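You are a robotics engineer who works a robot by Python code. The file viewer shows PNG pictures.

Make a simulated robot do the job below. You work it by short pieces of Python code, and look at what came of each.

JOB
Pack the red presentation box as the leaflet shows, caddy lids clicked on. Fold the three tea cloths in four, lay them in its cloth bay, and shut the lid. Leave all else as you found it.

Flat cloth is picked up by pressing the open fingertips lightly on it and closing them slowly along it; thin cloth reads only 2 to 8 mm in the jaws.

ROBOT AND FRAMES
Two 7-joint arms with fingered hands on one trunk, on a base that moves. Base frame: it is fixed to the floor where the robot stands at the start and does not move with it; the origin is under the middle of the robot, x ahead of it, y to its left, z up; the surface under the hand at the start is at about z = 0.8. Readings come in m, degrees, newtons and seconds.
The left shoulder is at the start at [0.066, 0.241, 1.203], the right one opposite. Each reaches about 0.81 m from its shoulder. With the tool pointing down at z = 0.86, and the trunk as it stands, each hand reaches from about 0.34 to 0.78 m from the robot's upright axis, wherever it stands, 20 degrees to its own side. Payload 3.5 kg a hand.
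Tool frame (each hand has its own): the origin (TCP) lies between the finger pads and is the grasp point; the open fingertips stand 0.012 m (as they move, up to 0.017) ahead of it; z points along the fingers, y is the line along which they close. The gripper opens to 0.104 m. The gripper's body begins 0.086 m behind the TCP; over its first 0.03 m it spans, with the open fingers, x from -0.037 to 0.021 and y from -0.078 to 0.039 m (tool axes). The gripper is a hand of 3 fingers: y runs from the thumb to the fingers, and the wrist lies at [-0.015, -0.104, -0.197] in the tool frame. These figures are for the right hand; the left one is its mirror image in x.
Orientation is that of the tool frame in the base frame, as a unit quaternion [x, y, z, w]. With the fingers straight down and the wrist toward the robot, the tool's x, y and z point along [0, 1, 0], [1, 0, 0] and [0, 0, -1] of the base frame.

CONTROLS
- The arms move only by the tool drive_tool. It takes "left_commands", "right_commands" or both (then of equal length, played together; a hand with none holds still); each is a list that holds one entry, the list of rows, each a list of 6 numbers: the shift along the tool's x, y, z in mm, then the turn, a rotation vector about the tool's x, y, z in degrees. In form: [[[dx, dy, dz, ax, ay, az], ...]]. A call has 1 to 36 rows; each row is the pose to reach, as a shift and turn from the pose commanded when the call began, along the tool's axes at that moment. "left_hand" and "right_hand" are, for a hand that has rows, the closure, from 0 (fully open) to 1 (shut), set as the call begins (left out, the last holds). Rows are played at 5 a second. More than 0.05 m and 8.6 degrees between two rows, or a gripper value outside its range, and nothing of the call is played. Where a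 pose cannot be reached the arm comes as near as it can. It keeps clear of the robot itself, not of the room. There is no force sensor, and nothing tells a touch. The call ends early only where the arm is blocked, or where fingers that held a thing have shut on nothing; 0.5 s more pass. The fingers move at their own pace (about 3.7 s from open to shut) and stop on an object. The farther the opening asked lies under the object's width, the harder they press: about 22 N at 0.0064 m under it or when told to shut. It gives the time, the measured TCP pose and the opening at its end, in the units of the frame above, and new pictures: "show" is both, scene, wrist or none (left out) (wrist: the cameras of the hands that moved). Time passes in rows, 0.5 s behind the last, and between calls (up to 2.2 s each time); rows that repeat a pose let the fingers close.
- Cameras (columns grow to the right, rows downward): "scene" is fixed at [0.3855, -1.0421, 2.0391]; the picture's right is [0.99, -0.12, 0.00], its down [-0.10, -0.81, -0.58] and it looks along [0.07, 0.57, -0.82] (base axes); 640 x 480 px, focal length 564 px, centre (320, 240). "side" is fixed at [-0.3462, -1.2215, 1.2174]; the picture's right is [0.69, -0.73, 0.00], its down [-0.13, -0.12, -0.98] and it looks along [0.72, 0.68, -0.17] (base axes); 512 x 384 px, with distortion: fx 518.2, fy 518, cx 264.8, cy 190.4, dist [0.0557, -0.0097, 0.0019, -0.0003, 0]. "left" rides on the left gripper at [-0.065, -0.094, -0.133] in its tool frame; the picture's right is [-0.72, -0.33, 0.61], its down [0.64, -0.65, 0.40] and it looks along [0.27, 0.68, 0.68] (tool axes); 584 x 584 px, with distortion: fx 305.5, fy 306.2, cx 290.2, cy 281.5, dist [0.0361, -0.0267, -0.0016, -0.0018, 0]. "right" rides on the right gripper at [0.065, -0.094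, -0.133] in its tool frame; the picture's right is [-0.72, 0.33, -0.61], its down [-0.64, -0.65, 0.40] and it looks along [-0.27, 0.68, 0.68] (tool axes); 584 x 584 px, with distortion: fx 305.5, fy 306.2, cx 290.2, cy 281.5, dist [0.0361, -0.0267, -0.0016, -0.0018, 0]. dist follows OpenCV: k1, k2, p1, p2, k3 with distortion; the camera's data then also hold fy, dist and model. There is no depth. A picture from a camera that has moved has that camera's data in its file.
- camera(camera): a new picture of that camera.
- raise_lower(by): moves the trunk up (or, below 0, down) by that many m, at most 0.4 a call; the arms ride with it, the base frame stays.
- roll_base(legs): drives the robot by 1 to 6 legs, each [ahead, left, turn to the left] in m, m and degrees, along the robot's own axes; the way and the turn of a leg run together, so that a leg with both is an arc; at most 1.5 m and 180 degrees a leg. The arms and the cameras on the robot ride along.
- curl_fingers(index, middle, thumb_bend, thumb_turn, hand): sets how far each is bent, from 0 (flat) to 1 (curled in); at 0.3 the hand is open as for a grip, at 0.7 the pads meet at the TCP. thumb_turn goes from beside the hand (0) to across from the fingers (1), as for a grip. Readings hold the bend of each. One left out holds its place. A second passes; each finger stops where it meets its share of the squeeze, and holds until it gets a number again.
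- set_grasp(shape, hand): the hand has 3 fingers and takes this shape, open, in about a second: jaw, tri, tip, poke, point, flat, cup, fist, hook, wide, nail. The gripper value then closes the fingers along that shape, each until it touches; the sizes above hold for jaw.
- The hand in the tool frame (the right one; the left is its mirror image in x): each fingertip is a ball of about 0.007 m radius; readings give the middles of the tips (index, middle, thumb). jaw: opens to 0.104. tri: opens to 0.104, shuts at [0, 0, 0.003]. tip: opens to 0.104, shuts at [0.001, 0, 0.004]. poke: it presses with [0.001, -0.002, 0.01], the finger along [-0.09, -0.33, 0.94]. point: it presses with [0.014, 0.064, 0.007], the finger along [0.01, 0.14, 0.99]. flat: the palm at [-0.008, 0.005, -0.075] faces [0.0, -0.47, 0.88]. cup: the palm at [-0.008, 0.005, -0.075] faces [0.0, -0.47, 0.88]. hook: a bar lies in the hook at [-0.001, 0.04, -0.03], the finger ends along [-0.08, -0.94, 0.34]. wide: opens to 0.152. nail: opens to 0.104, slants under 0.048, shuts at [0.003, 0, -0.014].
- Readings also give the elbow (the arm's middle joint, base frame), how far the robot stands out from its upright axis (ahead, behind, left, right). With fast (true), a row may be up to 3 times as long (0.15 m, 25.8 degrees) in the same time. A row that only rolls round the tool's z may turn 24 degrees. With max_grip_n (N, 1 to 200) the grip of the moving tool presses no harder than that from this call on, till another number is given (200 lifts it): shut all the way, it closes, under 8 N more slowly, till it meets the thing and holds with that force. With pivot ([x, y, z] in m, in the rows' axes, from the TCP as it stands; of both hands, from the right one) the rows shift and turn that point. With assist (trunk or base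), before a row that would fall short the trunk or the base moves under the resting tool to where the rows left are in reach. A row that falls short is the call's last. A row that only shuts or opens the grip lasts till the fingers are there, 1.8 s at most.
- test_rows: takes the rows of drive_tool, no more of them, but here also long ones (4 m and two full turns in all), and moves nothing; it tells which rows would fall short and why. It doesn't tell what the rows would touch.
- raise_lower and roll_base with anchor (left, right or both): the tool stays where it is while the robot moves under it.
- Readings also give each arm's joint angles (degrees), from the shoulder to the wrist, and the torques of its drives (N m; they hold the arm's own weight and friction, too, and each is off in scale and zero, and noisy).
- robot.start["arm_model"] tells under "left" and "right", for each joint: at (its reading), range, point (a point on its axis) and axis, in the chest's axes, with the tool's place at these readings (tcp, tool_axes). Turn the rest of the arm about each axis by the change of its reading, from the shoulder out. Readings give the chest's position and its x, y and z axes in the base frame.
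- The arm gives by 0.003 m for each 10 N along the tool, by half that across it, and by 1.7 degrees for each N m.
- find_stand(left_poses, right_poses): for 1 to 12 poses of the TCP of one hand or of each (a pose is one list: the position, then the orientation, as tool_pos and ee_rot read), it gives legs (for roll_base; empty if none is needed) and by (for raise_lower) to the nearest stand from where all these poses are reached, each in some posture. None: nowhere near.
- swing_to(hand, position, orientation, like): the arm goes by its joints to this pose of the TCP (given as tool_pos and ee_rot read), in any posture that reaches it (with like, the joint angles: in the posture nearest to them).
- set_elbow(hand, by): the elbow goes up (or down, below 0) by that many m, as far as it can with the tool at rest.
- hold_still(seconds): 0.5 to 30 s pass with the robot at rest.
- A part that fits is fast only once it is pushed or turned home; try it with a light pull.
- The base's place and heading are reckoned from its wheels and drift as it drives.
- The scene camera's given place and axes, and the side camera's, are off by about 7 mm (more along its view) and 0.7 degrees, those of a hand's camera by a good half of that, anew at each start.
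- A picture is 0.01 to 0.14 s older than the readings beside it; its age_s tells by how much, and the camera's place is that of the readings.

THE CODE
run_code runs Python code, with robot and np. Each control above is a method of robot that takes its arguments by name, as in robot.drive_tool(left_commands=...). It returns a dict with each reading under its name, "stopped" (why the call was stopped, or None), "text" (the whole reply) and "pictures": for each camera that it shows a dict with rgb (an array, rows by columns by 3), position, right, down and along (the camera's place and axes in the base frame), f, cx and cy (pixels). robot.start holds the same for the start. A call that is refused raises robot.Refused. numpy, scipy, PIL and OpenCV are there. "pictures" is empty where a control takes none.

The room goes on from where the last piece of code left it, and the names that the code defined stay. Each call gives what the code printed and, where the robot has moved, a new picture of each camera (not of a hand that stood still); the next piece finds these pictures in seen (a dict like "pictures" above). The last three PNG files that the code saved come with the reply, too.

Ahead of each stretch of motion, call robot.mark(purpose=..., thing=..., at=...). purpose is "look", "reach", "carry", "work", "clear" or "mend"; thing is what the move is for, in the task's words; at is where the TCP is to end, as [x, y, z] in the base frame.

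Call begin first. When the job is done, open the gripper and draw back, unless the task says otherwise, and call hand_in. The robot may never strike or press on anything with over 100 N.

Request:
begin()

```text
The code runs in /workdir/runs/start0.
t: 0.0
left_tool_pos: [0.5192, 0.0635, 1.2124]
left_ee_rot: [0.706, 0.708, 0.0, -0.001]
left_finger_gap: 0.1037
left_shape: jaw
left_bend: [0.3, 0.3, 0.3, 0.97]
left_fingertips: [[-0.0054, 0.0583, 0.0029], [0.0109, 0.0588, 0.0036], [0.0006, -0.0588, 0.0019]]
left_joint angles: [118.4, 22.1, -77.6, 94.3, 75.8, -97.3, 69.7]
left_joint torques: [15.41, -0.68, 5.21, -1.99, -0.68, 0.2, -0.06]
left_elbow: [0.334, 0.328, 1.314]
right_tool_pos: [0.3651, -0.4036, 1.2128]
right_ee_rot: [0.707, 0.707, 0.0, 0.0]
right_finger_gap: 0.1035
right_shape: jaw
right_bend: [0.3, 0.3, 0.3, 0.97]
right_fingertips: [[0.0066, 0.0573, 0.0035], [-0.0107, 0.059, 0.0043], [-0.0002, -0.059, 0.0012]]
right_joint angles: [40.8, 126.5, -11.0, 121.2, 117.2, -60.6, 21.5]
right_joint torques: [1.13, 7.08, 4.71, -4.68, -0.07, 0.4, -0.11]
right_elbow: [-0.007, -0.486, 1.365]
trunk travel left (down, up): [-0.3, 0.454]
robot x, y, heading: [0.0009, -0.0011, 0.1]
stands out: [0.6, 0.24, 0.39, 0.56]
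chest position: [0.0458, 0.0, 1.206]
chest axes: [[0.9919, 0.0, -0.1273], [0.0, 1.0, 0.0], [0.1273, 0.0, 0.9919]]
at 0 s; pictures: scene, right, left, side
```

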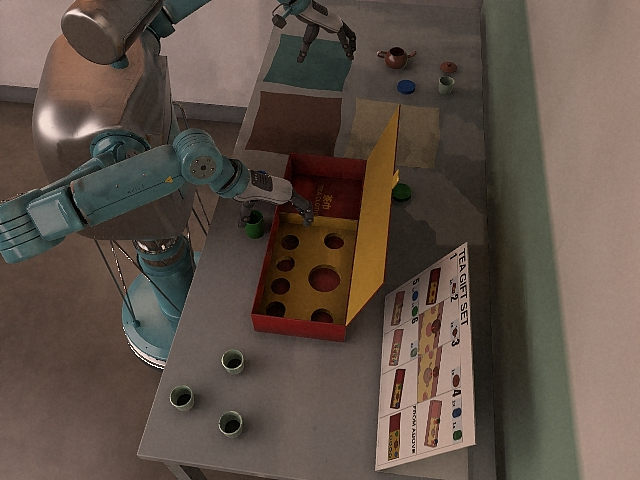

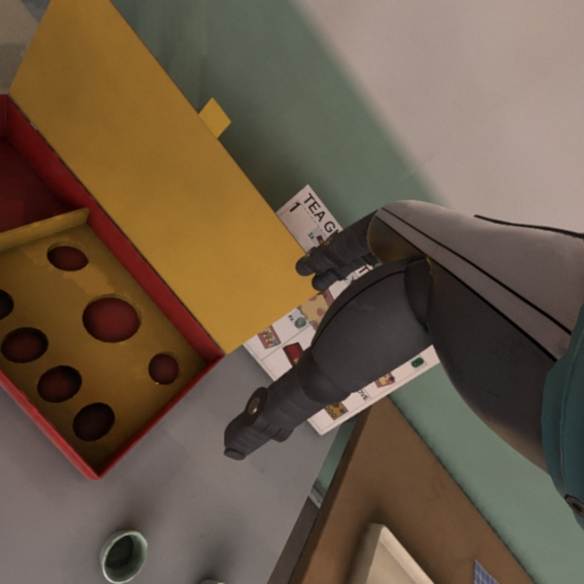

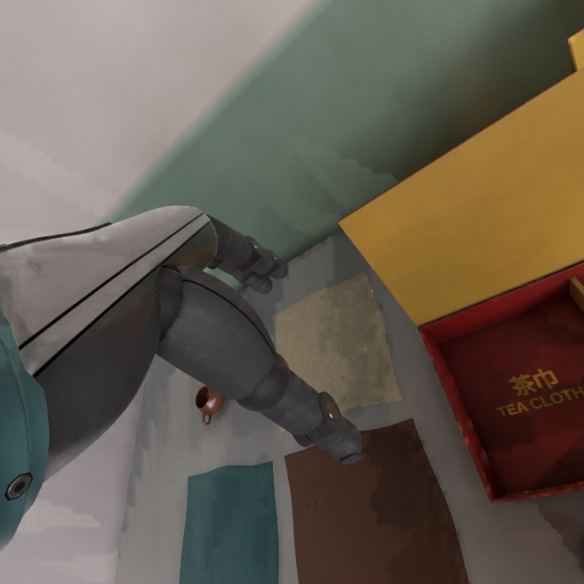

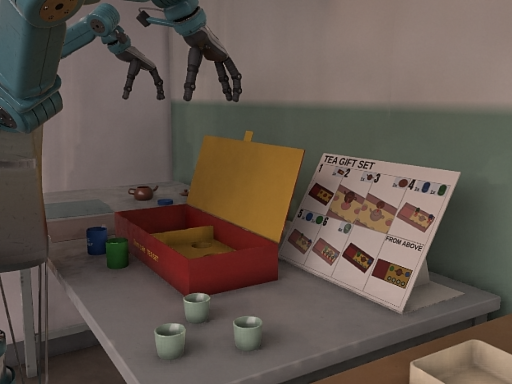

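```python
import numpy as np, cv2, os
from PIL import Image
S=robot.start
print(S.keys())
for k,v in S['pictures'].items():
    print(k,{a:(b if a!='rgb' else b.shape) for a,b in v.items()})
print(S['arm_model'])
def crop(p,box,sc,name):
    im=Image.fromarray(p['rgb']).crop(box); im=im.resize((int(im.width*sc),int(im.height*sc)),Image.LANCZOS); im.save(name); return im
crop(S['pictures']['side'],(270,140,470,320),5,'a.png')
im=crop(S['pictures']['scene'],(365,235,485,480),5,'b.png'); im.rotate(90,expand=True).save('b.png')
crop(S['pictures']['scene'],(220,20,480,260),4,'c.png')
```

```text
dict_keys(['stopped', 'text', 't', 'left_tool_pos', 'left_ee_rot', 'left_finger_gap', 'left_shape', 'left_bend', 'left_fingertips', 'left_joint angles', 'left_joint torques', 'left_elbow', 'right_tool_pos', 'right_ee_rot', 'right_finger_gap', 'right_shape', 'right_bend', 'right_fingertips', 'right_joint angles', 'right_joint torques', 'right_elbow', 'trunk travel left (down, up)', 'robot x, y, heading', 'stands out', 'chest position', 'chest axes', 'pictures', 'arm_model'])
scene {'position': array([ 0.3855, -1.0421,  2.0391]), 'right': array([ 0.9925, -0.1221,  0.    ]), 'down': array([-0.0999, -0.8119, -0.5751]), 'along': array([ 0.0702,  0.5708, -0.8181]), 'f': 563.8, 'cx': 320.0, 'cy': 240.0, 'age_s': 0.071, 'rgb': (480, 640, 3)}
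right {'position': array([ 0.271 , -0.3395,  1.3455]), 'right': array([ 0.3258, -0.7196,  0.6132]), 'down': array([-0.653 , -0.6403, -0.4046]), 'along': array([ 0.6838, -0.2686, -0.6784]), 'f': 305.5, 'cx': 290.2, 'cy': 281.5, 'fy': 306.2, 'dist': array([ 0.0361, -0.0267, -0.0016, -0.0018,  0.    ]), 'model': 'radial', 'age_s': 0.03, 'rgb': (584, 584, 3)}
left {'position': array([ 0.4258, -0.0021,  1.3454]), 'right': array([-0.3262, -0.7191, -0.6136]), 'down': array([-0.6539,  0.6404, -0.4029]), 'along': array([ 0.6827,  0.2699, -0.6791]), 'f': 305.5, 'cx': 290.2, 'cy': 281.5, 'fy': 306.2, 'dist': array([ 0.0361, -0.0267, -0.0016, -0.0018,  0.    ]), 'model': 'radial', 'age_s': 0.016, 'rgb': (584, 584, 3)}
side {'position': array([-0.3462, -1.2215,  1.2174]), 'right': array([ 0.6872, -0.7265,  0.    ]), 'down': array([-0.127 , -0.1202, -0.9846]), 'along': array([ 0.7153,  0.6766, -0.1749]), 'f': 518.2, 'cx': 264.8, 'cy': 190.4, 'fy': 518.0, 'dist': array([ 0.0557, -0.0097,  0.0019, -0.0003,  0.    ]), 'model': 'radial', 'age_s': 0.079, 'rgb': (384, 512, 3)}
{'left': {'at': [118.45, 22.14, -77.55, 94.28, 75.75, -97.32, 69.67], 'range': [[-66.0, 170.0], [-23.0, 147.0], [-147.0, 147.0], [2.0, 144.0], [-164.0, 164.0], [-115.0, 115.0], [-172.0, 172.0]], 'point': [[0.02, 0.1735, 0.0], [0.02, 0.2405, 0.0], [0.0937, 0.2746, 0.0399], [0.272, 0.3282, 0.1436], [0.31, 0.2542, 0.1865], [0.3402, 0.0781, 0.2491], [0.3786, 0.0783, 0.2097]], 'axis': [[0.0, -1.0, 0.0], [-0.4764, 0.0, 0.8792], [-0.8144, -0.377, -0.4412], [0.5366, -0.1996, -0.8199], [-0.1596, 0.9301, -0.3309], [-0.6711, -0.348, -0.6546], [-0.6978, -0.0019, 0.7163]], 'slides': [False, False, False, False, False, False, False], 'tcp': [0.4687, 0.0634, 0.0666], 'tool_axes': [[-0.0017, 1.0, 0.001], [0.992, 0.0016, 0.1262], [0.1262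, 0.0012, -0.992]]}, 'right': {'at': [40.75, 126.54, -11.04, 121.21, 117.15, -60.56, 21.46], 'range': [[-66.0, 170.0], [-23.0, 147.0], [-147.0, 147.0], [2.0, 144.0], [-164.0, 164.0], [-115.0, 115.0], [-172.0, 172.0]], 'point': [[0.02, -0.1735, 0.0], [0.02, -0.2405, 0.0], [-0.0152, -0.3132, 0.0408], [-0.073, -0.4861, 0.1511], [0.0123, -0.4792, 0.1891], [0.187, -0.4188, 0.2297], [0.2255, -0.4188, 0.1904]], 'axis': [[0.0, -1.0, 0.0], [-0.7575, 0.0, -0.6528], [-0.3887, -0.8034, 0.451], [-0.3698, 0.5844, 0.7223], [0.9232, 0.3188, 0.2147], [0.262, -0.9307, 0.2553], [0.6986, 0.0004, -0.7155]], 'slides': [False, False, False, False, False, False, False], 'tcp': [0.3157, -0.4036, 0.0474], 'tool_axes': [[-0.0003, 1.0, 0.0003], [0.9919, 0.0002, 0.1273], [0.1273, 0.0004, -0.9919]]}}
at 0 s; pictures: a.png, b.png, c.png
```

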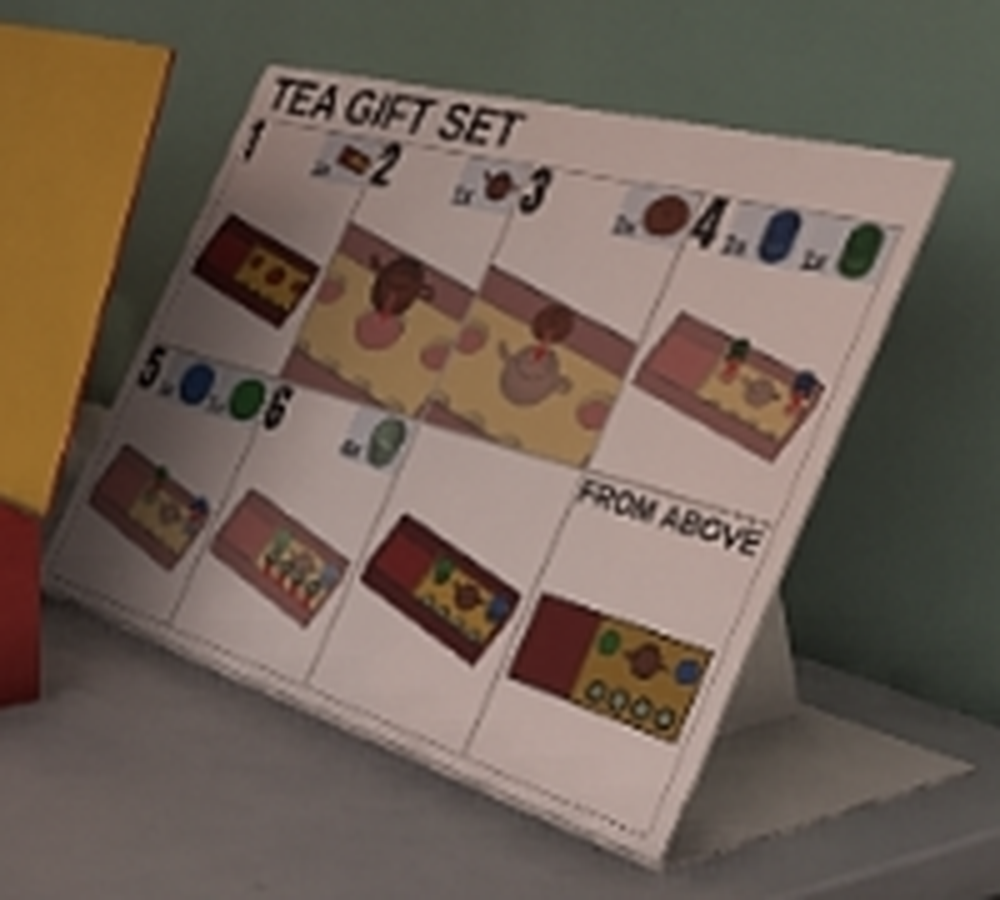

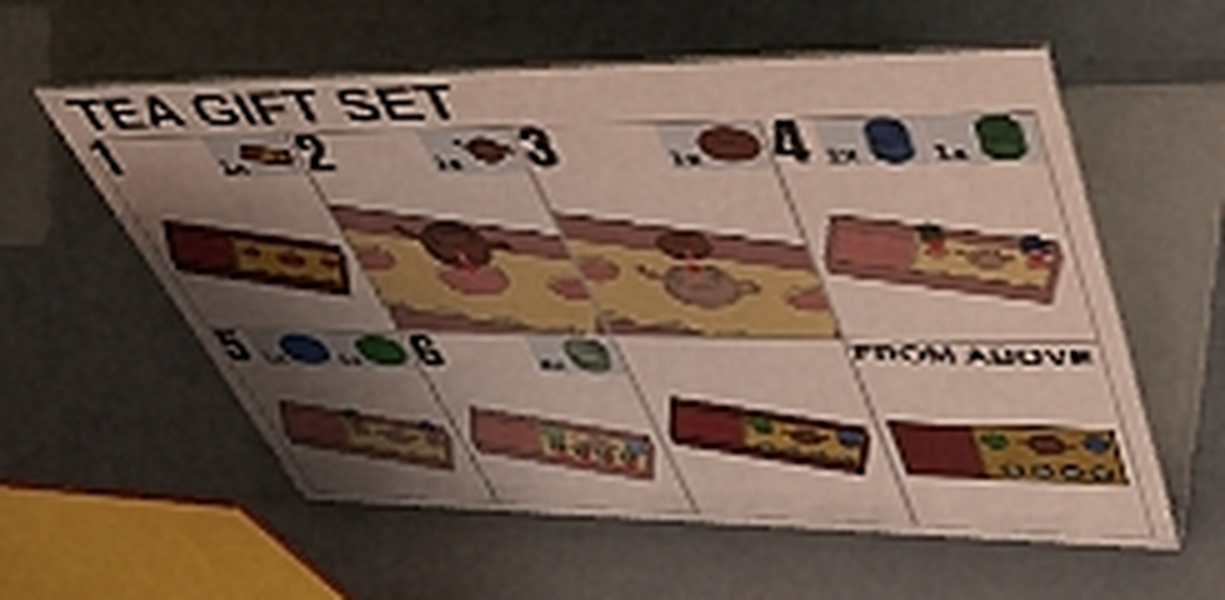

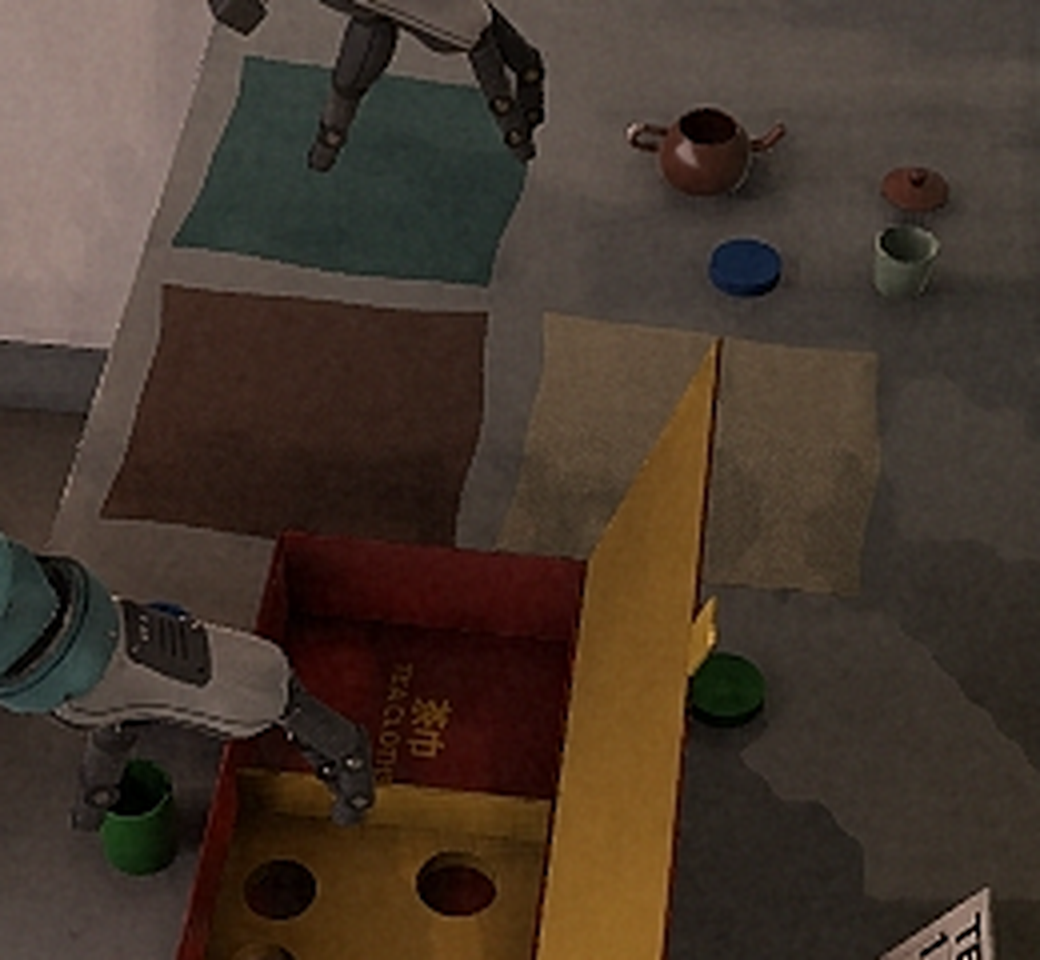

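```python
from scipy.spatial.transform import Rotation as R, Slerp
def Kd(p):
    K=np.array([[p['f'],0,p['cx']],[0,p.get('fy',p['f']),p['cy']],[0,0,1.]])
    return K,np.array(p.get('dist',np.zeros(5)),float)
def Rc(p):
    M=np.array([p['right'],p['down'],p['along']]).T
    u,s,vt=np.linalg.svd(M); return u@vt
def ray(p,uv):
    K,d=Kd(p)
    n=cv2.undistortPoints(np.array(uv,float).reshape(-1,1,2),K,d).reshape(-1,2)
    v=np.c_[n,np.ones(len(n))]@Rc(p).T
    v/=np.linalg.norm(v,axis=1)[:,None]
    return v if np.ndim(uv)>1 else v[0]
def onz(p,uv,z):
    v=ray(p,uv); o=np.array(p['position'])
    t=(z-o[2])/v[...,2]
    return o+v*t[...,None] if np.ndim(uv)>1 else o+v*t
def proj(p,X):
    K,d=Kd(p); X=np.array(X,float)
    c=(X.reshape(-1,3)-p['position'])@Rc(p)
    uv,_=cv2.projectPoints(c,np.zeros(3),np.zeros(3),K,d)
    uv=uv.reshape(-1,2)
    return uv if X.ndim>1 else uv[0]
def tri(obs):
    A=np.zeros((3,3));b=np.zeros(3)
    for p,uv in obs:
        v=ray(p,uv);M=np.eye(3)-np.outer(v,v);A+=M;b+=M@p['position']
    X=np.linalg.solve(A,b)
    return X,[np.round(proj(p,X)-uv,1) for p,uv in obs]
def zoom(p,box,sc,name,gain=1.0,step=10,pts=None,gamma=1.0):
    img=p['rgb'] if isinstance(p,dict) else p
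    x0,y0,x1,y1=box
    c=img[y0:y1,x0:x1].astype(float)/255
    c=(np.clip(c*gain,0,1)**gamma*255).astype(np.uint8)
    c=cv2.resize(c,None,fx=sc,fy=sc,interpolation=cv2.INTER_CUBIC)
    c=np.ascontiguousarray(c)
    if step:
        for x in range((x0//step+1)*step,x1,step):
            X=int((x-x0+.5)*sc); cv2.line(c,(X,0),(X,8),(255,255,255),1); cv2.putText(c,str(x),(X-12,20),0,0.38,(255,255,0),1)
            for y in range((y0//step+1)*step,y1,step):
                Y=int((y-y0+.5)*sc); cv2.circle(c,(X,Y),1,(0,255,255),-1)
        for y in range((y0//step+1)*step,y1,step):
            Y=int((y-y0+.5)*sc); cv2.line(c,(0,Y),(8,Y),(255,255,255),1); cv2.putText(c,str(y),(10,Y+4),0,0.38,(255,255,0),1)
    if pts is not None:
        for u,v in pts:
            cv2.circle(c,(int((u-x0+.5)*sc),int((v-y0+.5)*sc)),2,(255,0,255),-1)
    if name: Image.fromarray(c).save(name)
    return c
P0=S['pictures']
a=robot.camera(camera='side')['pictures']['side']; 
print(np.abs(a['rgb'].astype(int)-P0['side']['rgb']).mean())
def avgcam(name,n=6):
    ps=[robot.camera(camera=name)['pictures'][name] for i in range(n)]
    p=dict(ps[-1]); p['rgb']=np.mean([q['rgb'] for q in ps],0).round().astype(np.uint8); return p
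A0={k:avgcam(k,8) for k in ['side','scene','left','right']}
src=np.float32([[323.5,152.5],[460.5,171.5],[402,313.5],[276,256]])
H=cv2.getPerspectiveTransform(src,np.float32([[0,0],[1200,0],[1200,850],[0,850]]))
w=cv2.warpPerspective(A0['side']['rgb'],H,(1200,850),flags=cv2.INTER_CUBIC)
Image.fromarray(np.clip(w*1.5,0,255).astype(np.uint8)).save('a.png')
zoom(A0['side'],(60,160,300,380),5,'b.png',1.5)
zoom(A0['scene'],(150,140,420,450),4,'c.png',1.7)
```

```text
0.6788431803385416
at 0 s; pictures: a.png, b.png, c.png
```

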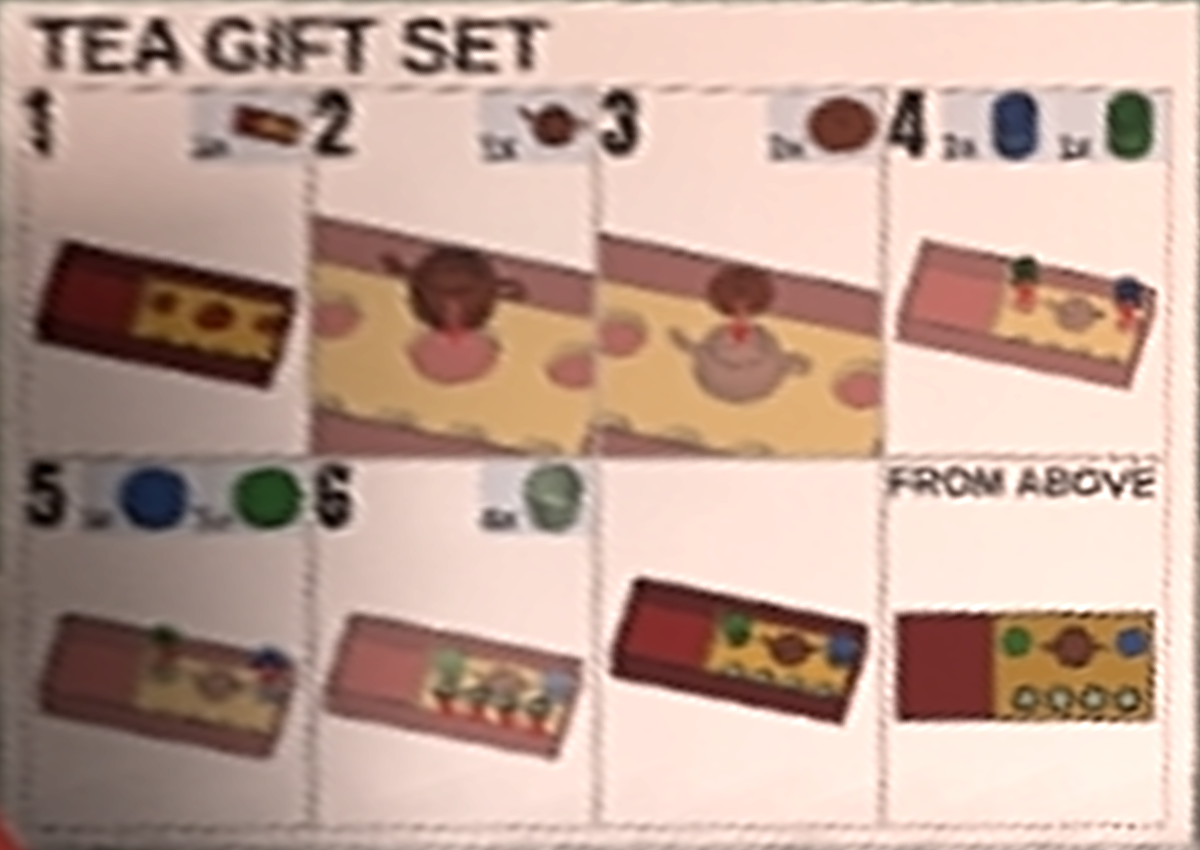

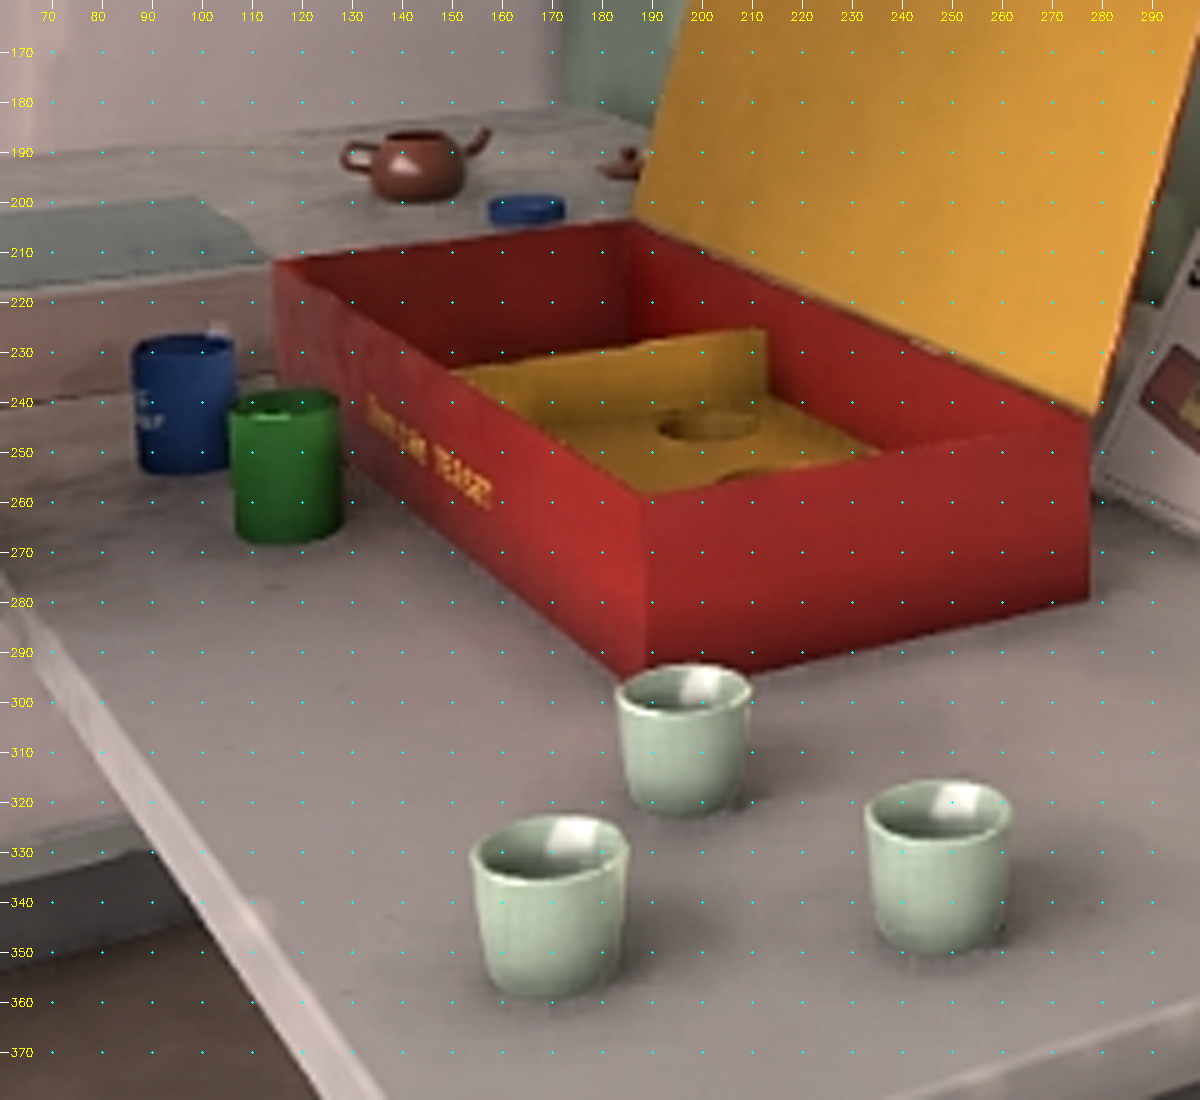

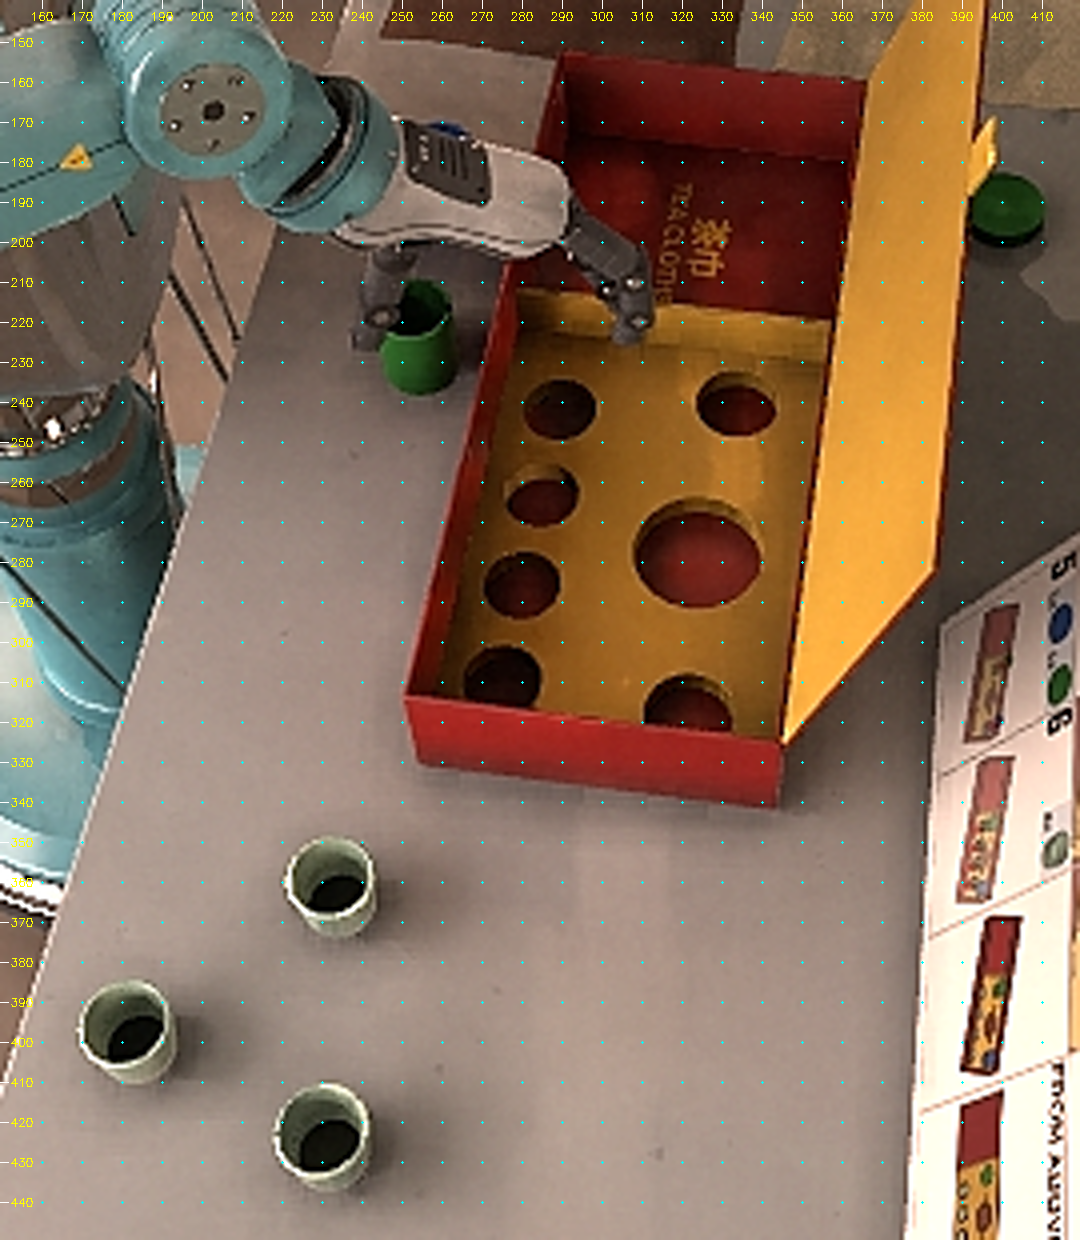

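```python
zoom(A0['right'],(0,80,260,340),4,'a.png',1.7,step=20)
zoom(A0['right'],(0,324,260,584),4,'b.png',1.7,step=20)
zoom(A0['left'],(164,200,584,584),3,'c.png',1.7,step=20)
```

```text
at 0 s; pictures: a.png, b.png, c.png
```

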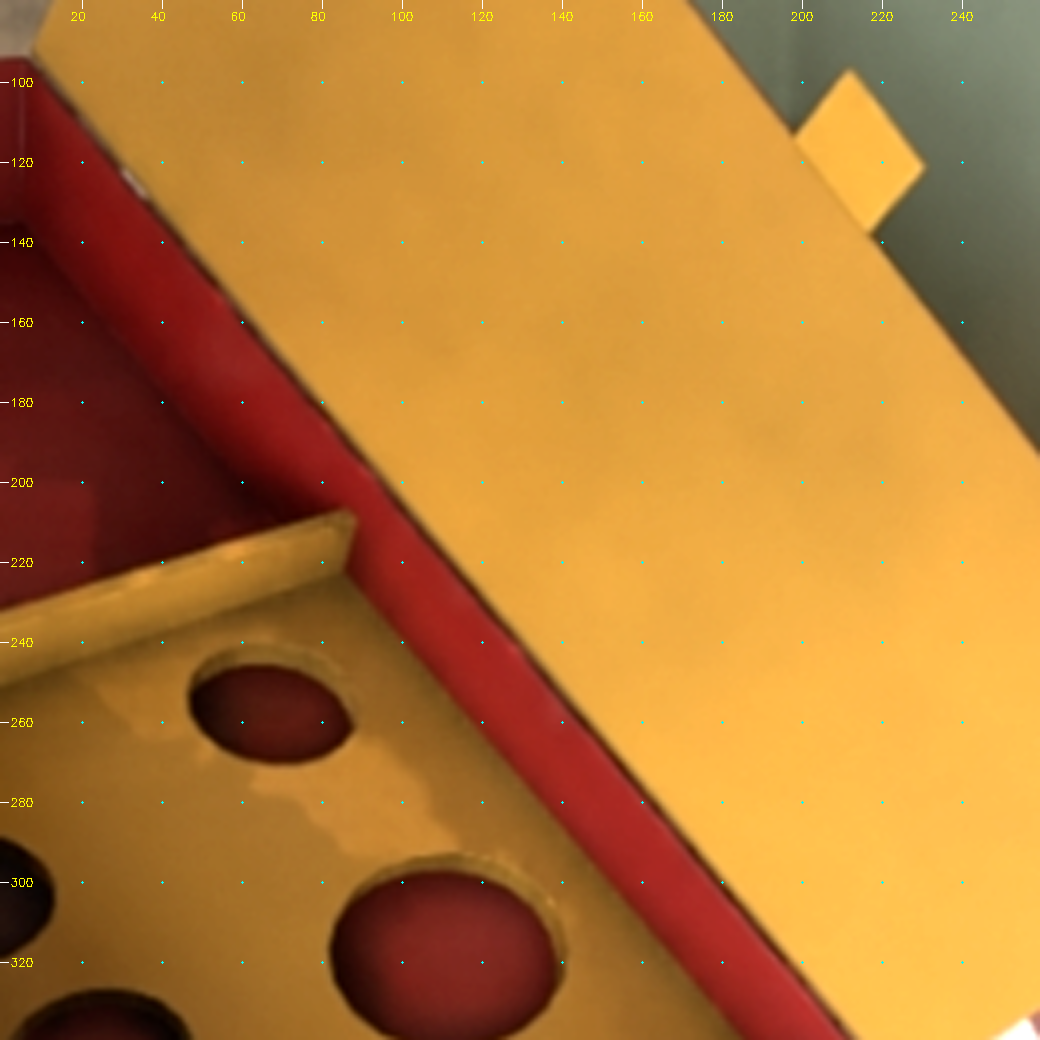

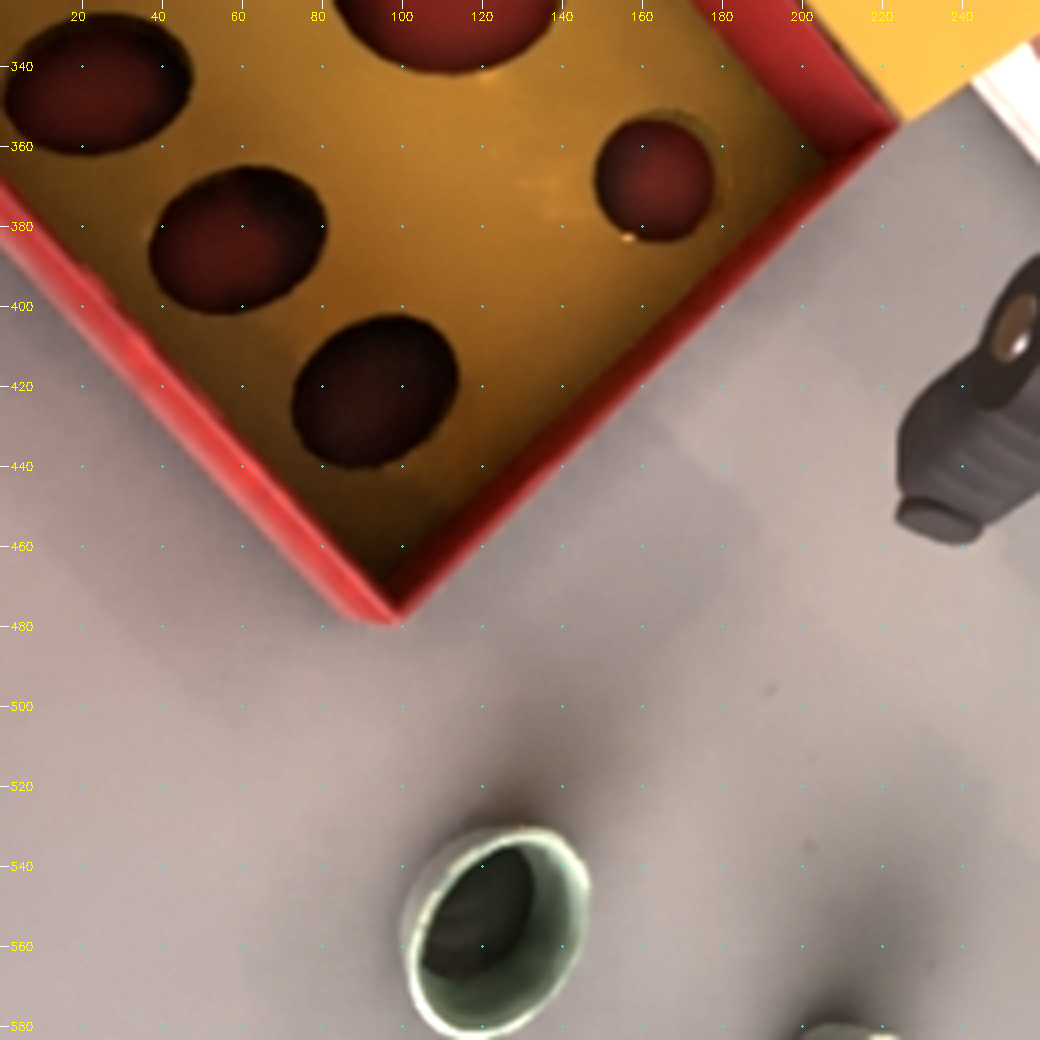

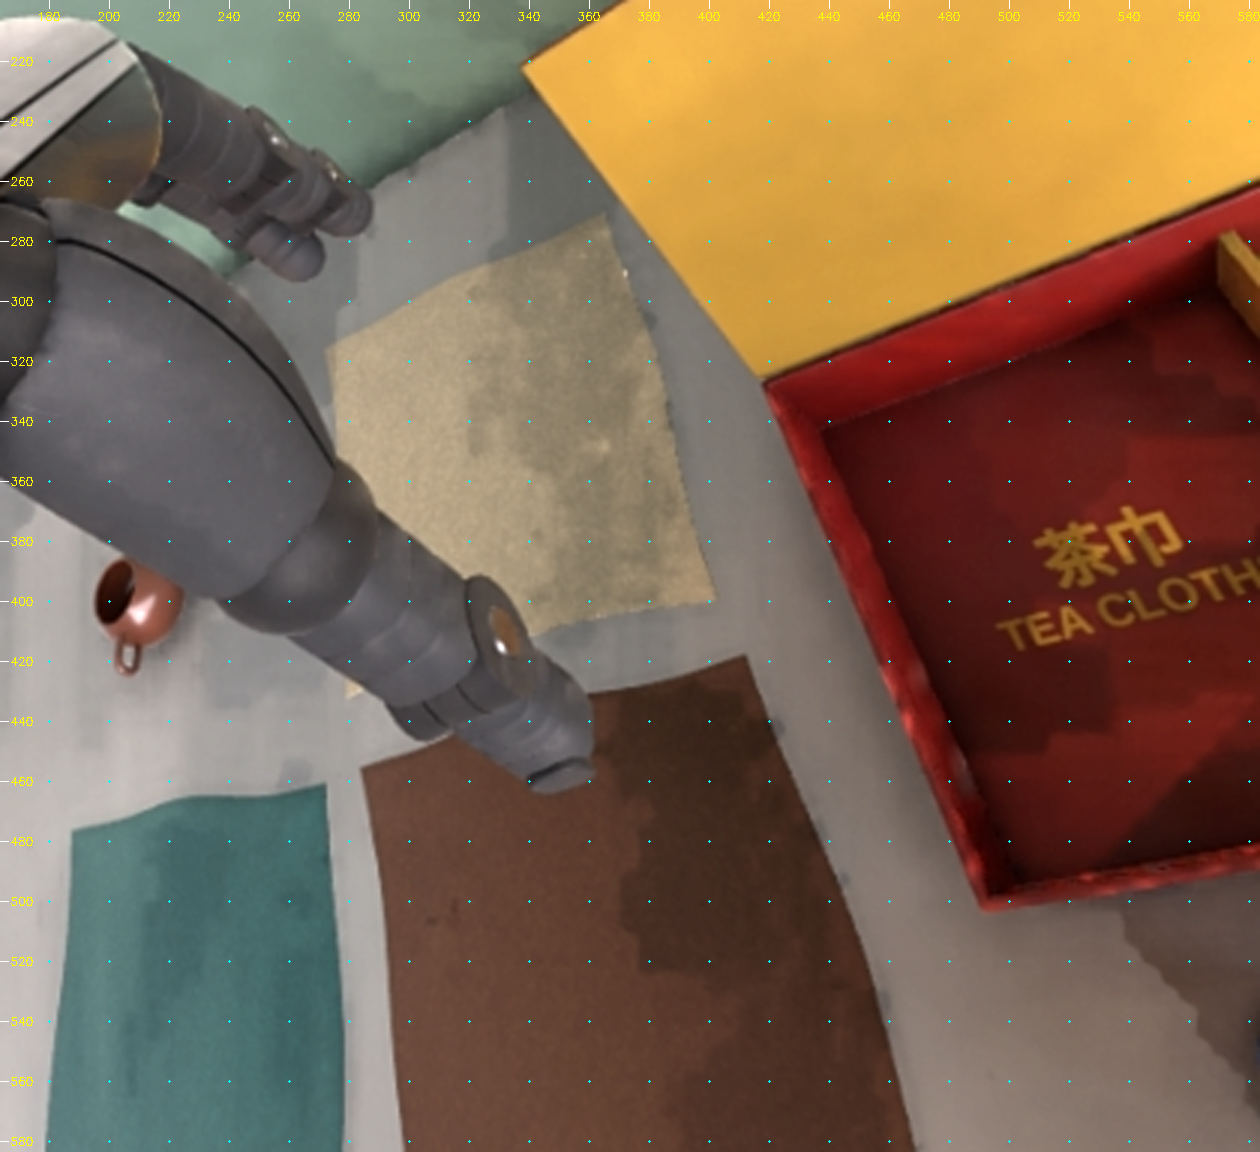

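```python
zoom(A0['scene'],(360,30,480,110),9,'a.png',1.8)
zoom(A0['scene'],(235,20,455,180),5,'b.png',1.8)
zoom(A0['side'],(100,50,330,210),5,'c.png',1.5)
```

```text
at 0 s; pictures: a.png, b.png, c.png
```

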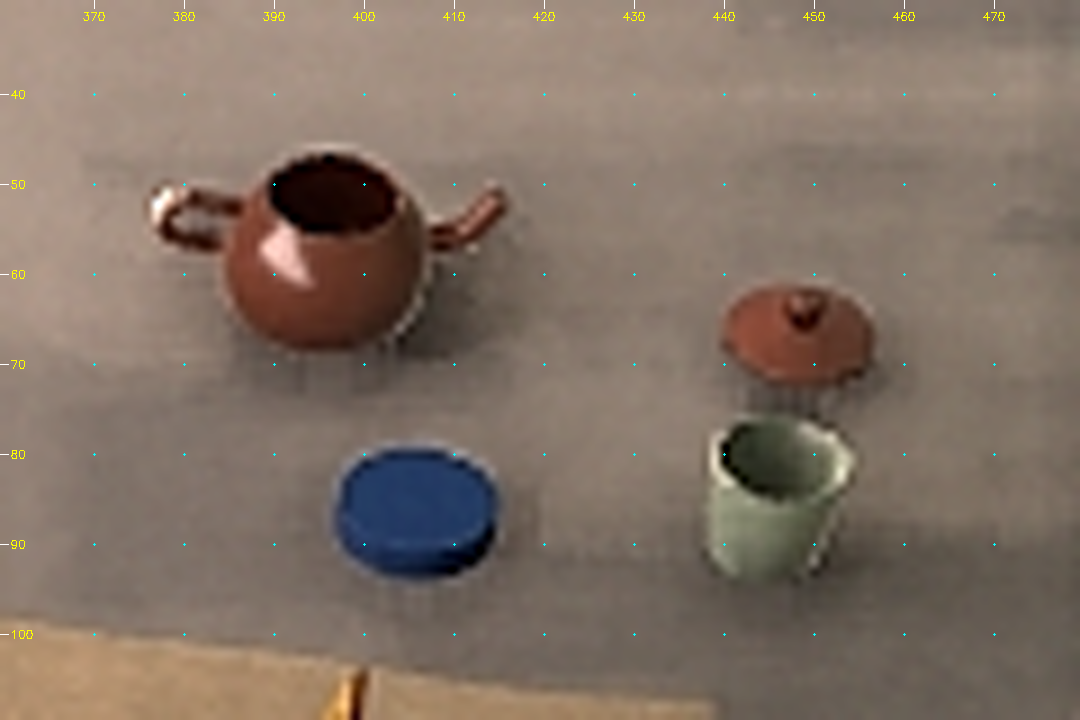

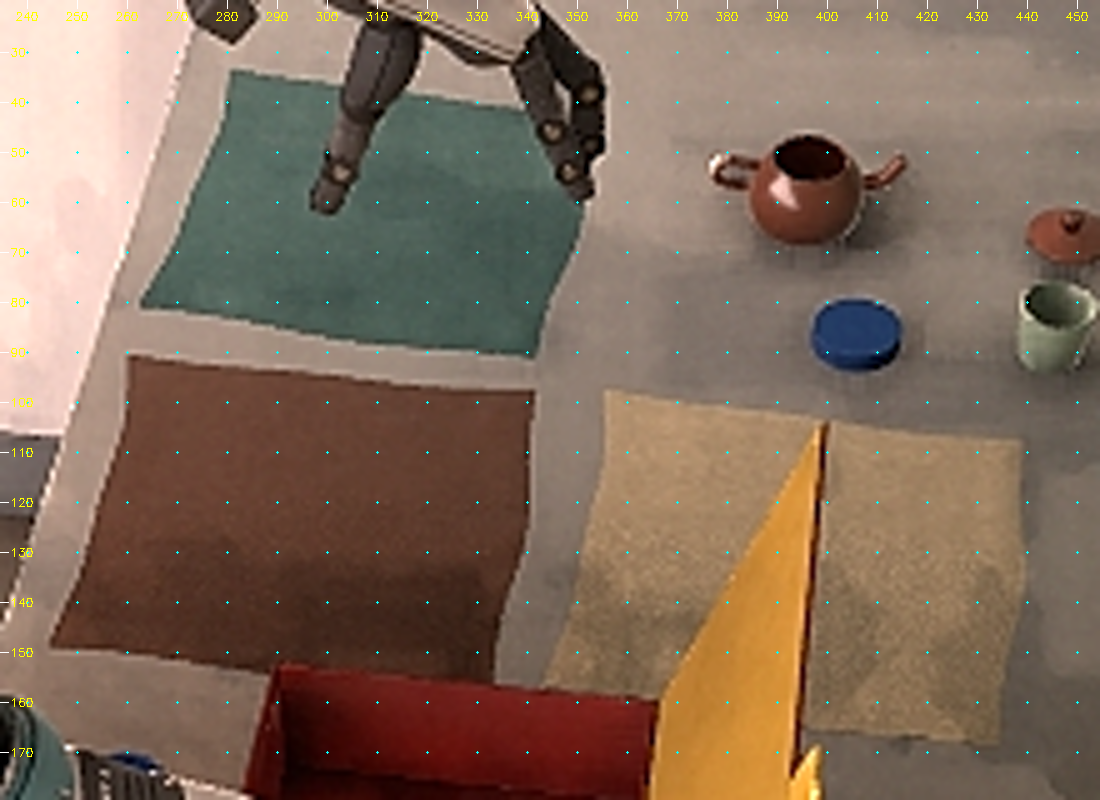

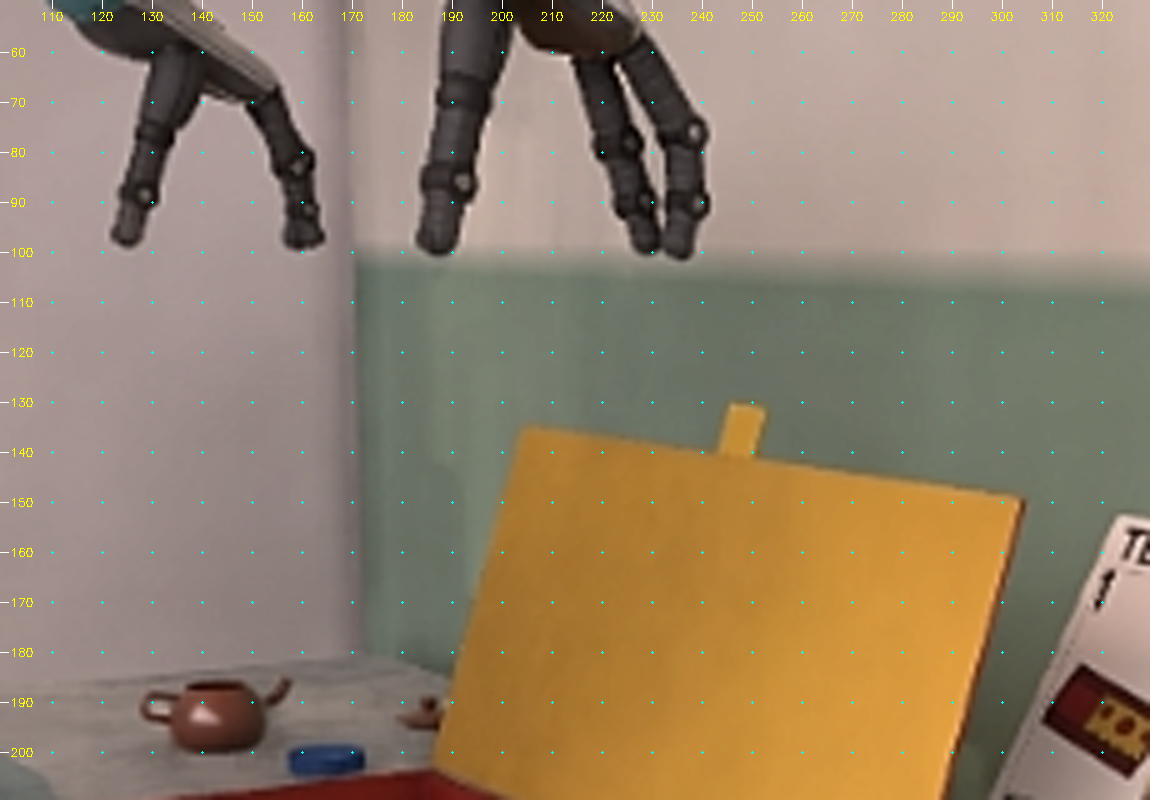

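```python
from scipy.optimize import least_squares
def T(r,h): return np.array(r[h+'_tool_pos']),R.from_quat(r[h+'_ee_rot'])
def tipsW(r,h):
    p,q=T(r,h); return p+q.apply(np.array(r[h+'_fingertips']))
# pictures carry: cam name, and (for hand cams) corrections in camera frame
for k in A0: A0[k]['name']=k
OBS=[]  # (point, picture, uv, sigma)
def ob(n,sig=0.7,pics=A0,**kw):
    for k,uv in kw.items(): OBS.append((n,pics[k],np.array(uv,float),sig))
ob('FL',scene=(289.5,152.5),side=(114.3,211.7),left=(491.5,503.5))
ob('FR',scene=(250.5,313),side=(188.5,258.5),right=(98.5,479.5))
ob('BL',1.2,scene=(366.5,159.5),side=(186.5,203.7),left=(418,327),right=(7,94))
ob('BR',1.2,scene=(345.3,325.3),side=(278,243.5),right=(224.5,355))
ob('BRb',scene=(344,341.3),side=(277.5,279.3))
ob('LL',scene=(399.3,104),side=(204,135),left=(337.5,222))
ob('LR',scene=(383.3,282),side=(303.5,149.5))
ob('TL',side=(245.7,130.3),right=(212,97),scene=(398,168.5))
ob('TR',side=(252.7,131),right=(230.7,121))
ob('DB',1.2,side=(212.7,225.3),right=(87,207),left=(573,277.5))
ob('br1',scene=(341.7,97.7),left=(284,455.5))
ob('te1',scene=(341.7,91),left=(272,461))
ob('be1',scene=(438.7,107.5),left=(272.3,316))
ob('be2',scene=(434.3,168.3),left=(365.5,271.3))
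ob('pot',scene=(396.5,51),side=(143,186.7),left=(202,397.5))
ob('cup1',scene=(232,359),side=(196.5,297.5),right=(124.5,556.5))
ob('cup2',scene=(181.3,395.3),side=(169.7,329.5))
ob('cup3',scene=(230,421.5),side=(247.3,321.7))
ob('hG',scene=(333.5,240.3),side=(201.5,244.5),right=(68,255))
ob('hP',scene=(324,277.5),right=(112,317.3))
ob('hB',scene=(321.5,318),right=(164.5,367.5))
ob('h3',scene=(280,285.7),right=(59,383.5))
ob('h2',scene=(285,263.2),right=(24,344.5))
ob('h4',scene=(275.3,309.3),right=(93.3,421.3))
ob('blid',scene=(406,85),side=(165,200.3))
ob('knob',scene=(449,63),side=(185.3,190.3))
ob('gcad',scene=(253,217),side=(116.7,240))
ob('spout',scene=(414.8,51.3),side=(157,186))
KN={}
tr=tipsW(S,'right');tl=tipsW(S,'left')
KN['rt']=tr[2];KN['ri']=tr[0];KN['rm']=tr[1];KN['lt']=tl[2];KN['li']=tl[0];KN['lm']=tl[1]
ob('rt',1,side=(187.3,97),scene=(241,224))
ob('ri',1,side=(229,97.5));ob('rm',1,side=(235.5,98.3),scene=(306.5,222.5))
ob('lt',1,side=(125,96.3),scene=(299.7,59.5));ob('li',1,scene=(350,57),side=(162,96.5))
ob('li',3,left=(279,270));ob('lm',3,left=(262,284));ob('lt',4,left=(348,452))
CAMS=['scene','side','left','right']
CORR={k:np.zeros(6) for k in CAMS}
def fix(p,c=None):
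    c=CORR[p['name']] if c is None else c
    M=Rc(p); M2=M@R.from_rotvec(c[3:]).as_matrix()
    q=dict(p); q['position']=np.array(p['position'])+M@c[:3]; q['right'],q['down'],q['along']=M2.T
    return q
def BA(extra=None,verbose=True):
    names=sorted({o[0] for o in OBS if o[0] not in KN})
    X0=[tri([(fix(o[1]),o[2]) for o in OBS if o[0]==n])[0] for n in names]
    x0=np.r_[np.concatenate([CORR[k] for k in CAMS]),np.ravel(X0)]
    def f(x,det=False):
        C={k:x[6*i:6*i+6] for i,k in enumerate(CAMS)}
        X=dict(zip(names,x[24:].reshape(-1,3)));X.update(KN)
        r=[];cache={}
        for n,p,uv,s in OBS:
            if id(p) not in cache: cache[id(p)]=fix(p,C[p['name']])
            e=proj(cache[id(p)],X[n])-uv
            if det and np.abs(e).max()>1.5*s: print('  res',n,p['name'],e.round(1))
            r+=list(e/s)
        for k in CAMS:
            m=1 if k in('scene','side') else .55
            r+=list(C[k][:3]/(np.array([.005,.005,.009])*m))+list(C[k][3:]/np.radians(.5*m))
        if extra: r+=list(extra(X))
        return (C,X) if det else np.array(r)
    s=least_squares(f,x0,loss='soft_l1',x_scale=1e-3)
    C,X=f(s.x,True); CORR.update(C)
    if verbose:
        for k in CAMS: print(k,(C[k][:3]*1000).round(1),np.degrees(C[k][3:]).round(2))
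        for n in names: print(n,X[n].round(4))
    return X
def ex(X):
    r=[(X[a][2]-X['FL'][2])/.001 for a in('FR','BL','BR')]
    r+=[(X[a][2]-X['br1'][2])/.001 for a in('te1','be1','be2')]+[(X['br1'][2]-X['BRb'][2]-.002)/.002]
    r+=[(X[a][2]-X['hP'][2])/.001 for a in('hG','hB','h2','h3','h4')]
    r+=[(X[a][2]-X['cup1'][2])/.001 for a in('cup2','cup3')]+[(X['LL'][2]-X['LR'][2])/.001]
    return r
X=BA(ex)
```

```text
scene [-3.9 -0.3 -1.4] [ 0.25 -0.43  0.02]
side [0.6 3.1 0.2] [-0.31  0.29 -0.  ]
left [-0.7  0.9 -1.7] [-0.17 -0.1  -0.16]
right [-2.5 -0.7 -5.8] [-0.03 -0.12  0.29]
BL [0.6324 0.0289 0.8856]
BR [ 0.4996 -0.4707  0.8858]
BRb [ 0.5    -0.4696  0.8   ]
DB [ 0.5785 -0.1576  0.8593]
FL [0.4223 0.0858 0.8859]
FR [ 0.2887 -0.4151  0.8866]
LL [0.6991 0.0123 1.0942]
LR [ 0.5655 -0.4892  1.0942]
TL [ 0.6454 -0.2236  1.1218]
TR [ 0.637  -0.258   1.1219]
be1 [0.9198 0.3048 0.8017]
be2 [0.8417 0.0481 0.8015]
blid [0.8343 0.4149 0.812 ]
br1 [0.6169 0.3924 0.8016]
cup1 [ 0.2382 -0.501   0.8421]
cup2 [ 0.1243 -0.5723  0.8419]
cup3 [ 0.2293 -0.6433  0.842 ]
gcad [ 0.3058 -0.1167  0.8649]
h2 [ 0.3776 -0.2444  0.8222]
h3 [ 0.3601 -0.31    0.8222]
h4 [ 0.3429 -0.3757  0.8222]
hB [ 0.4523 -0.4116  0.8221]
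hG [ 0.5123 -0.1879  0.8224]
hP [ 0.4716 -0.2989  0.8222]
knob [1.0006 0.5003 0.8188]
pot [0.823  0.5433 0.8514]
spout [0.887  0.5405 0.847 ]
te1 [0.6213 0.4245 0.8017]
at 0 s; pictures: none, as the robot has not moved
```

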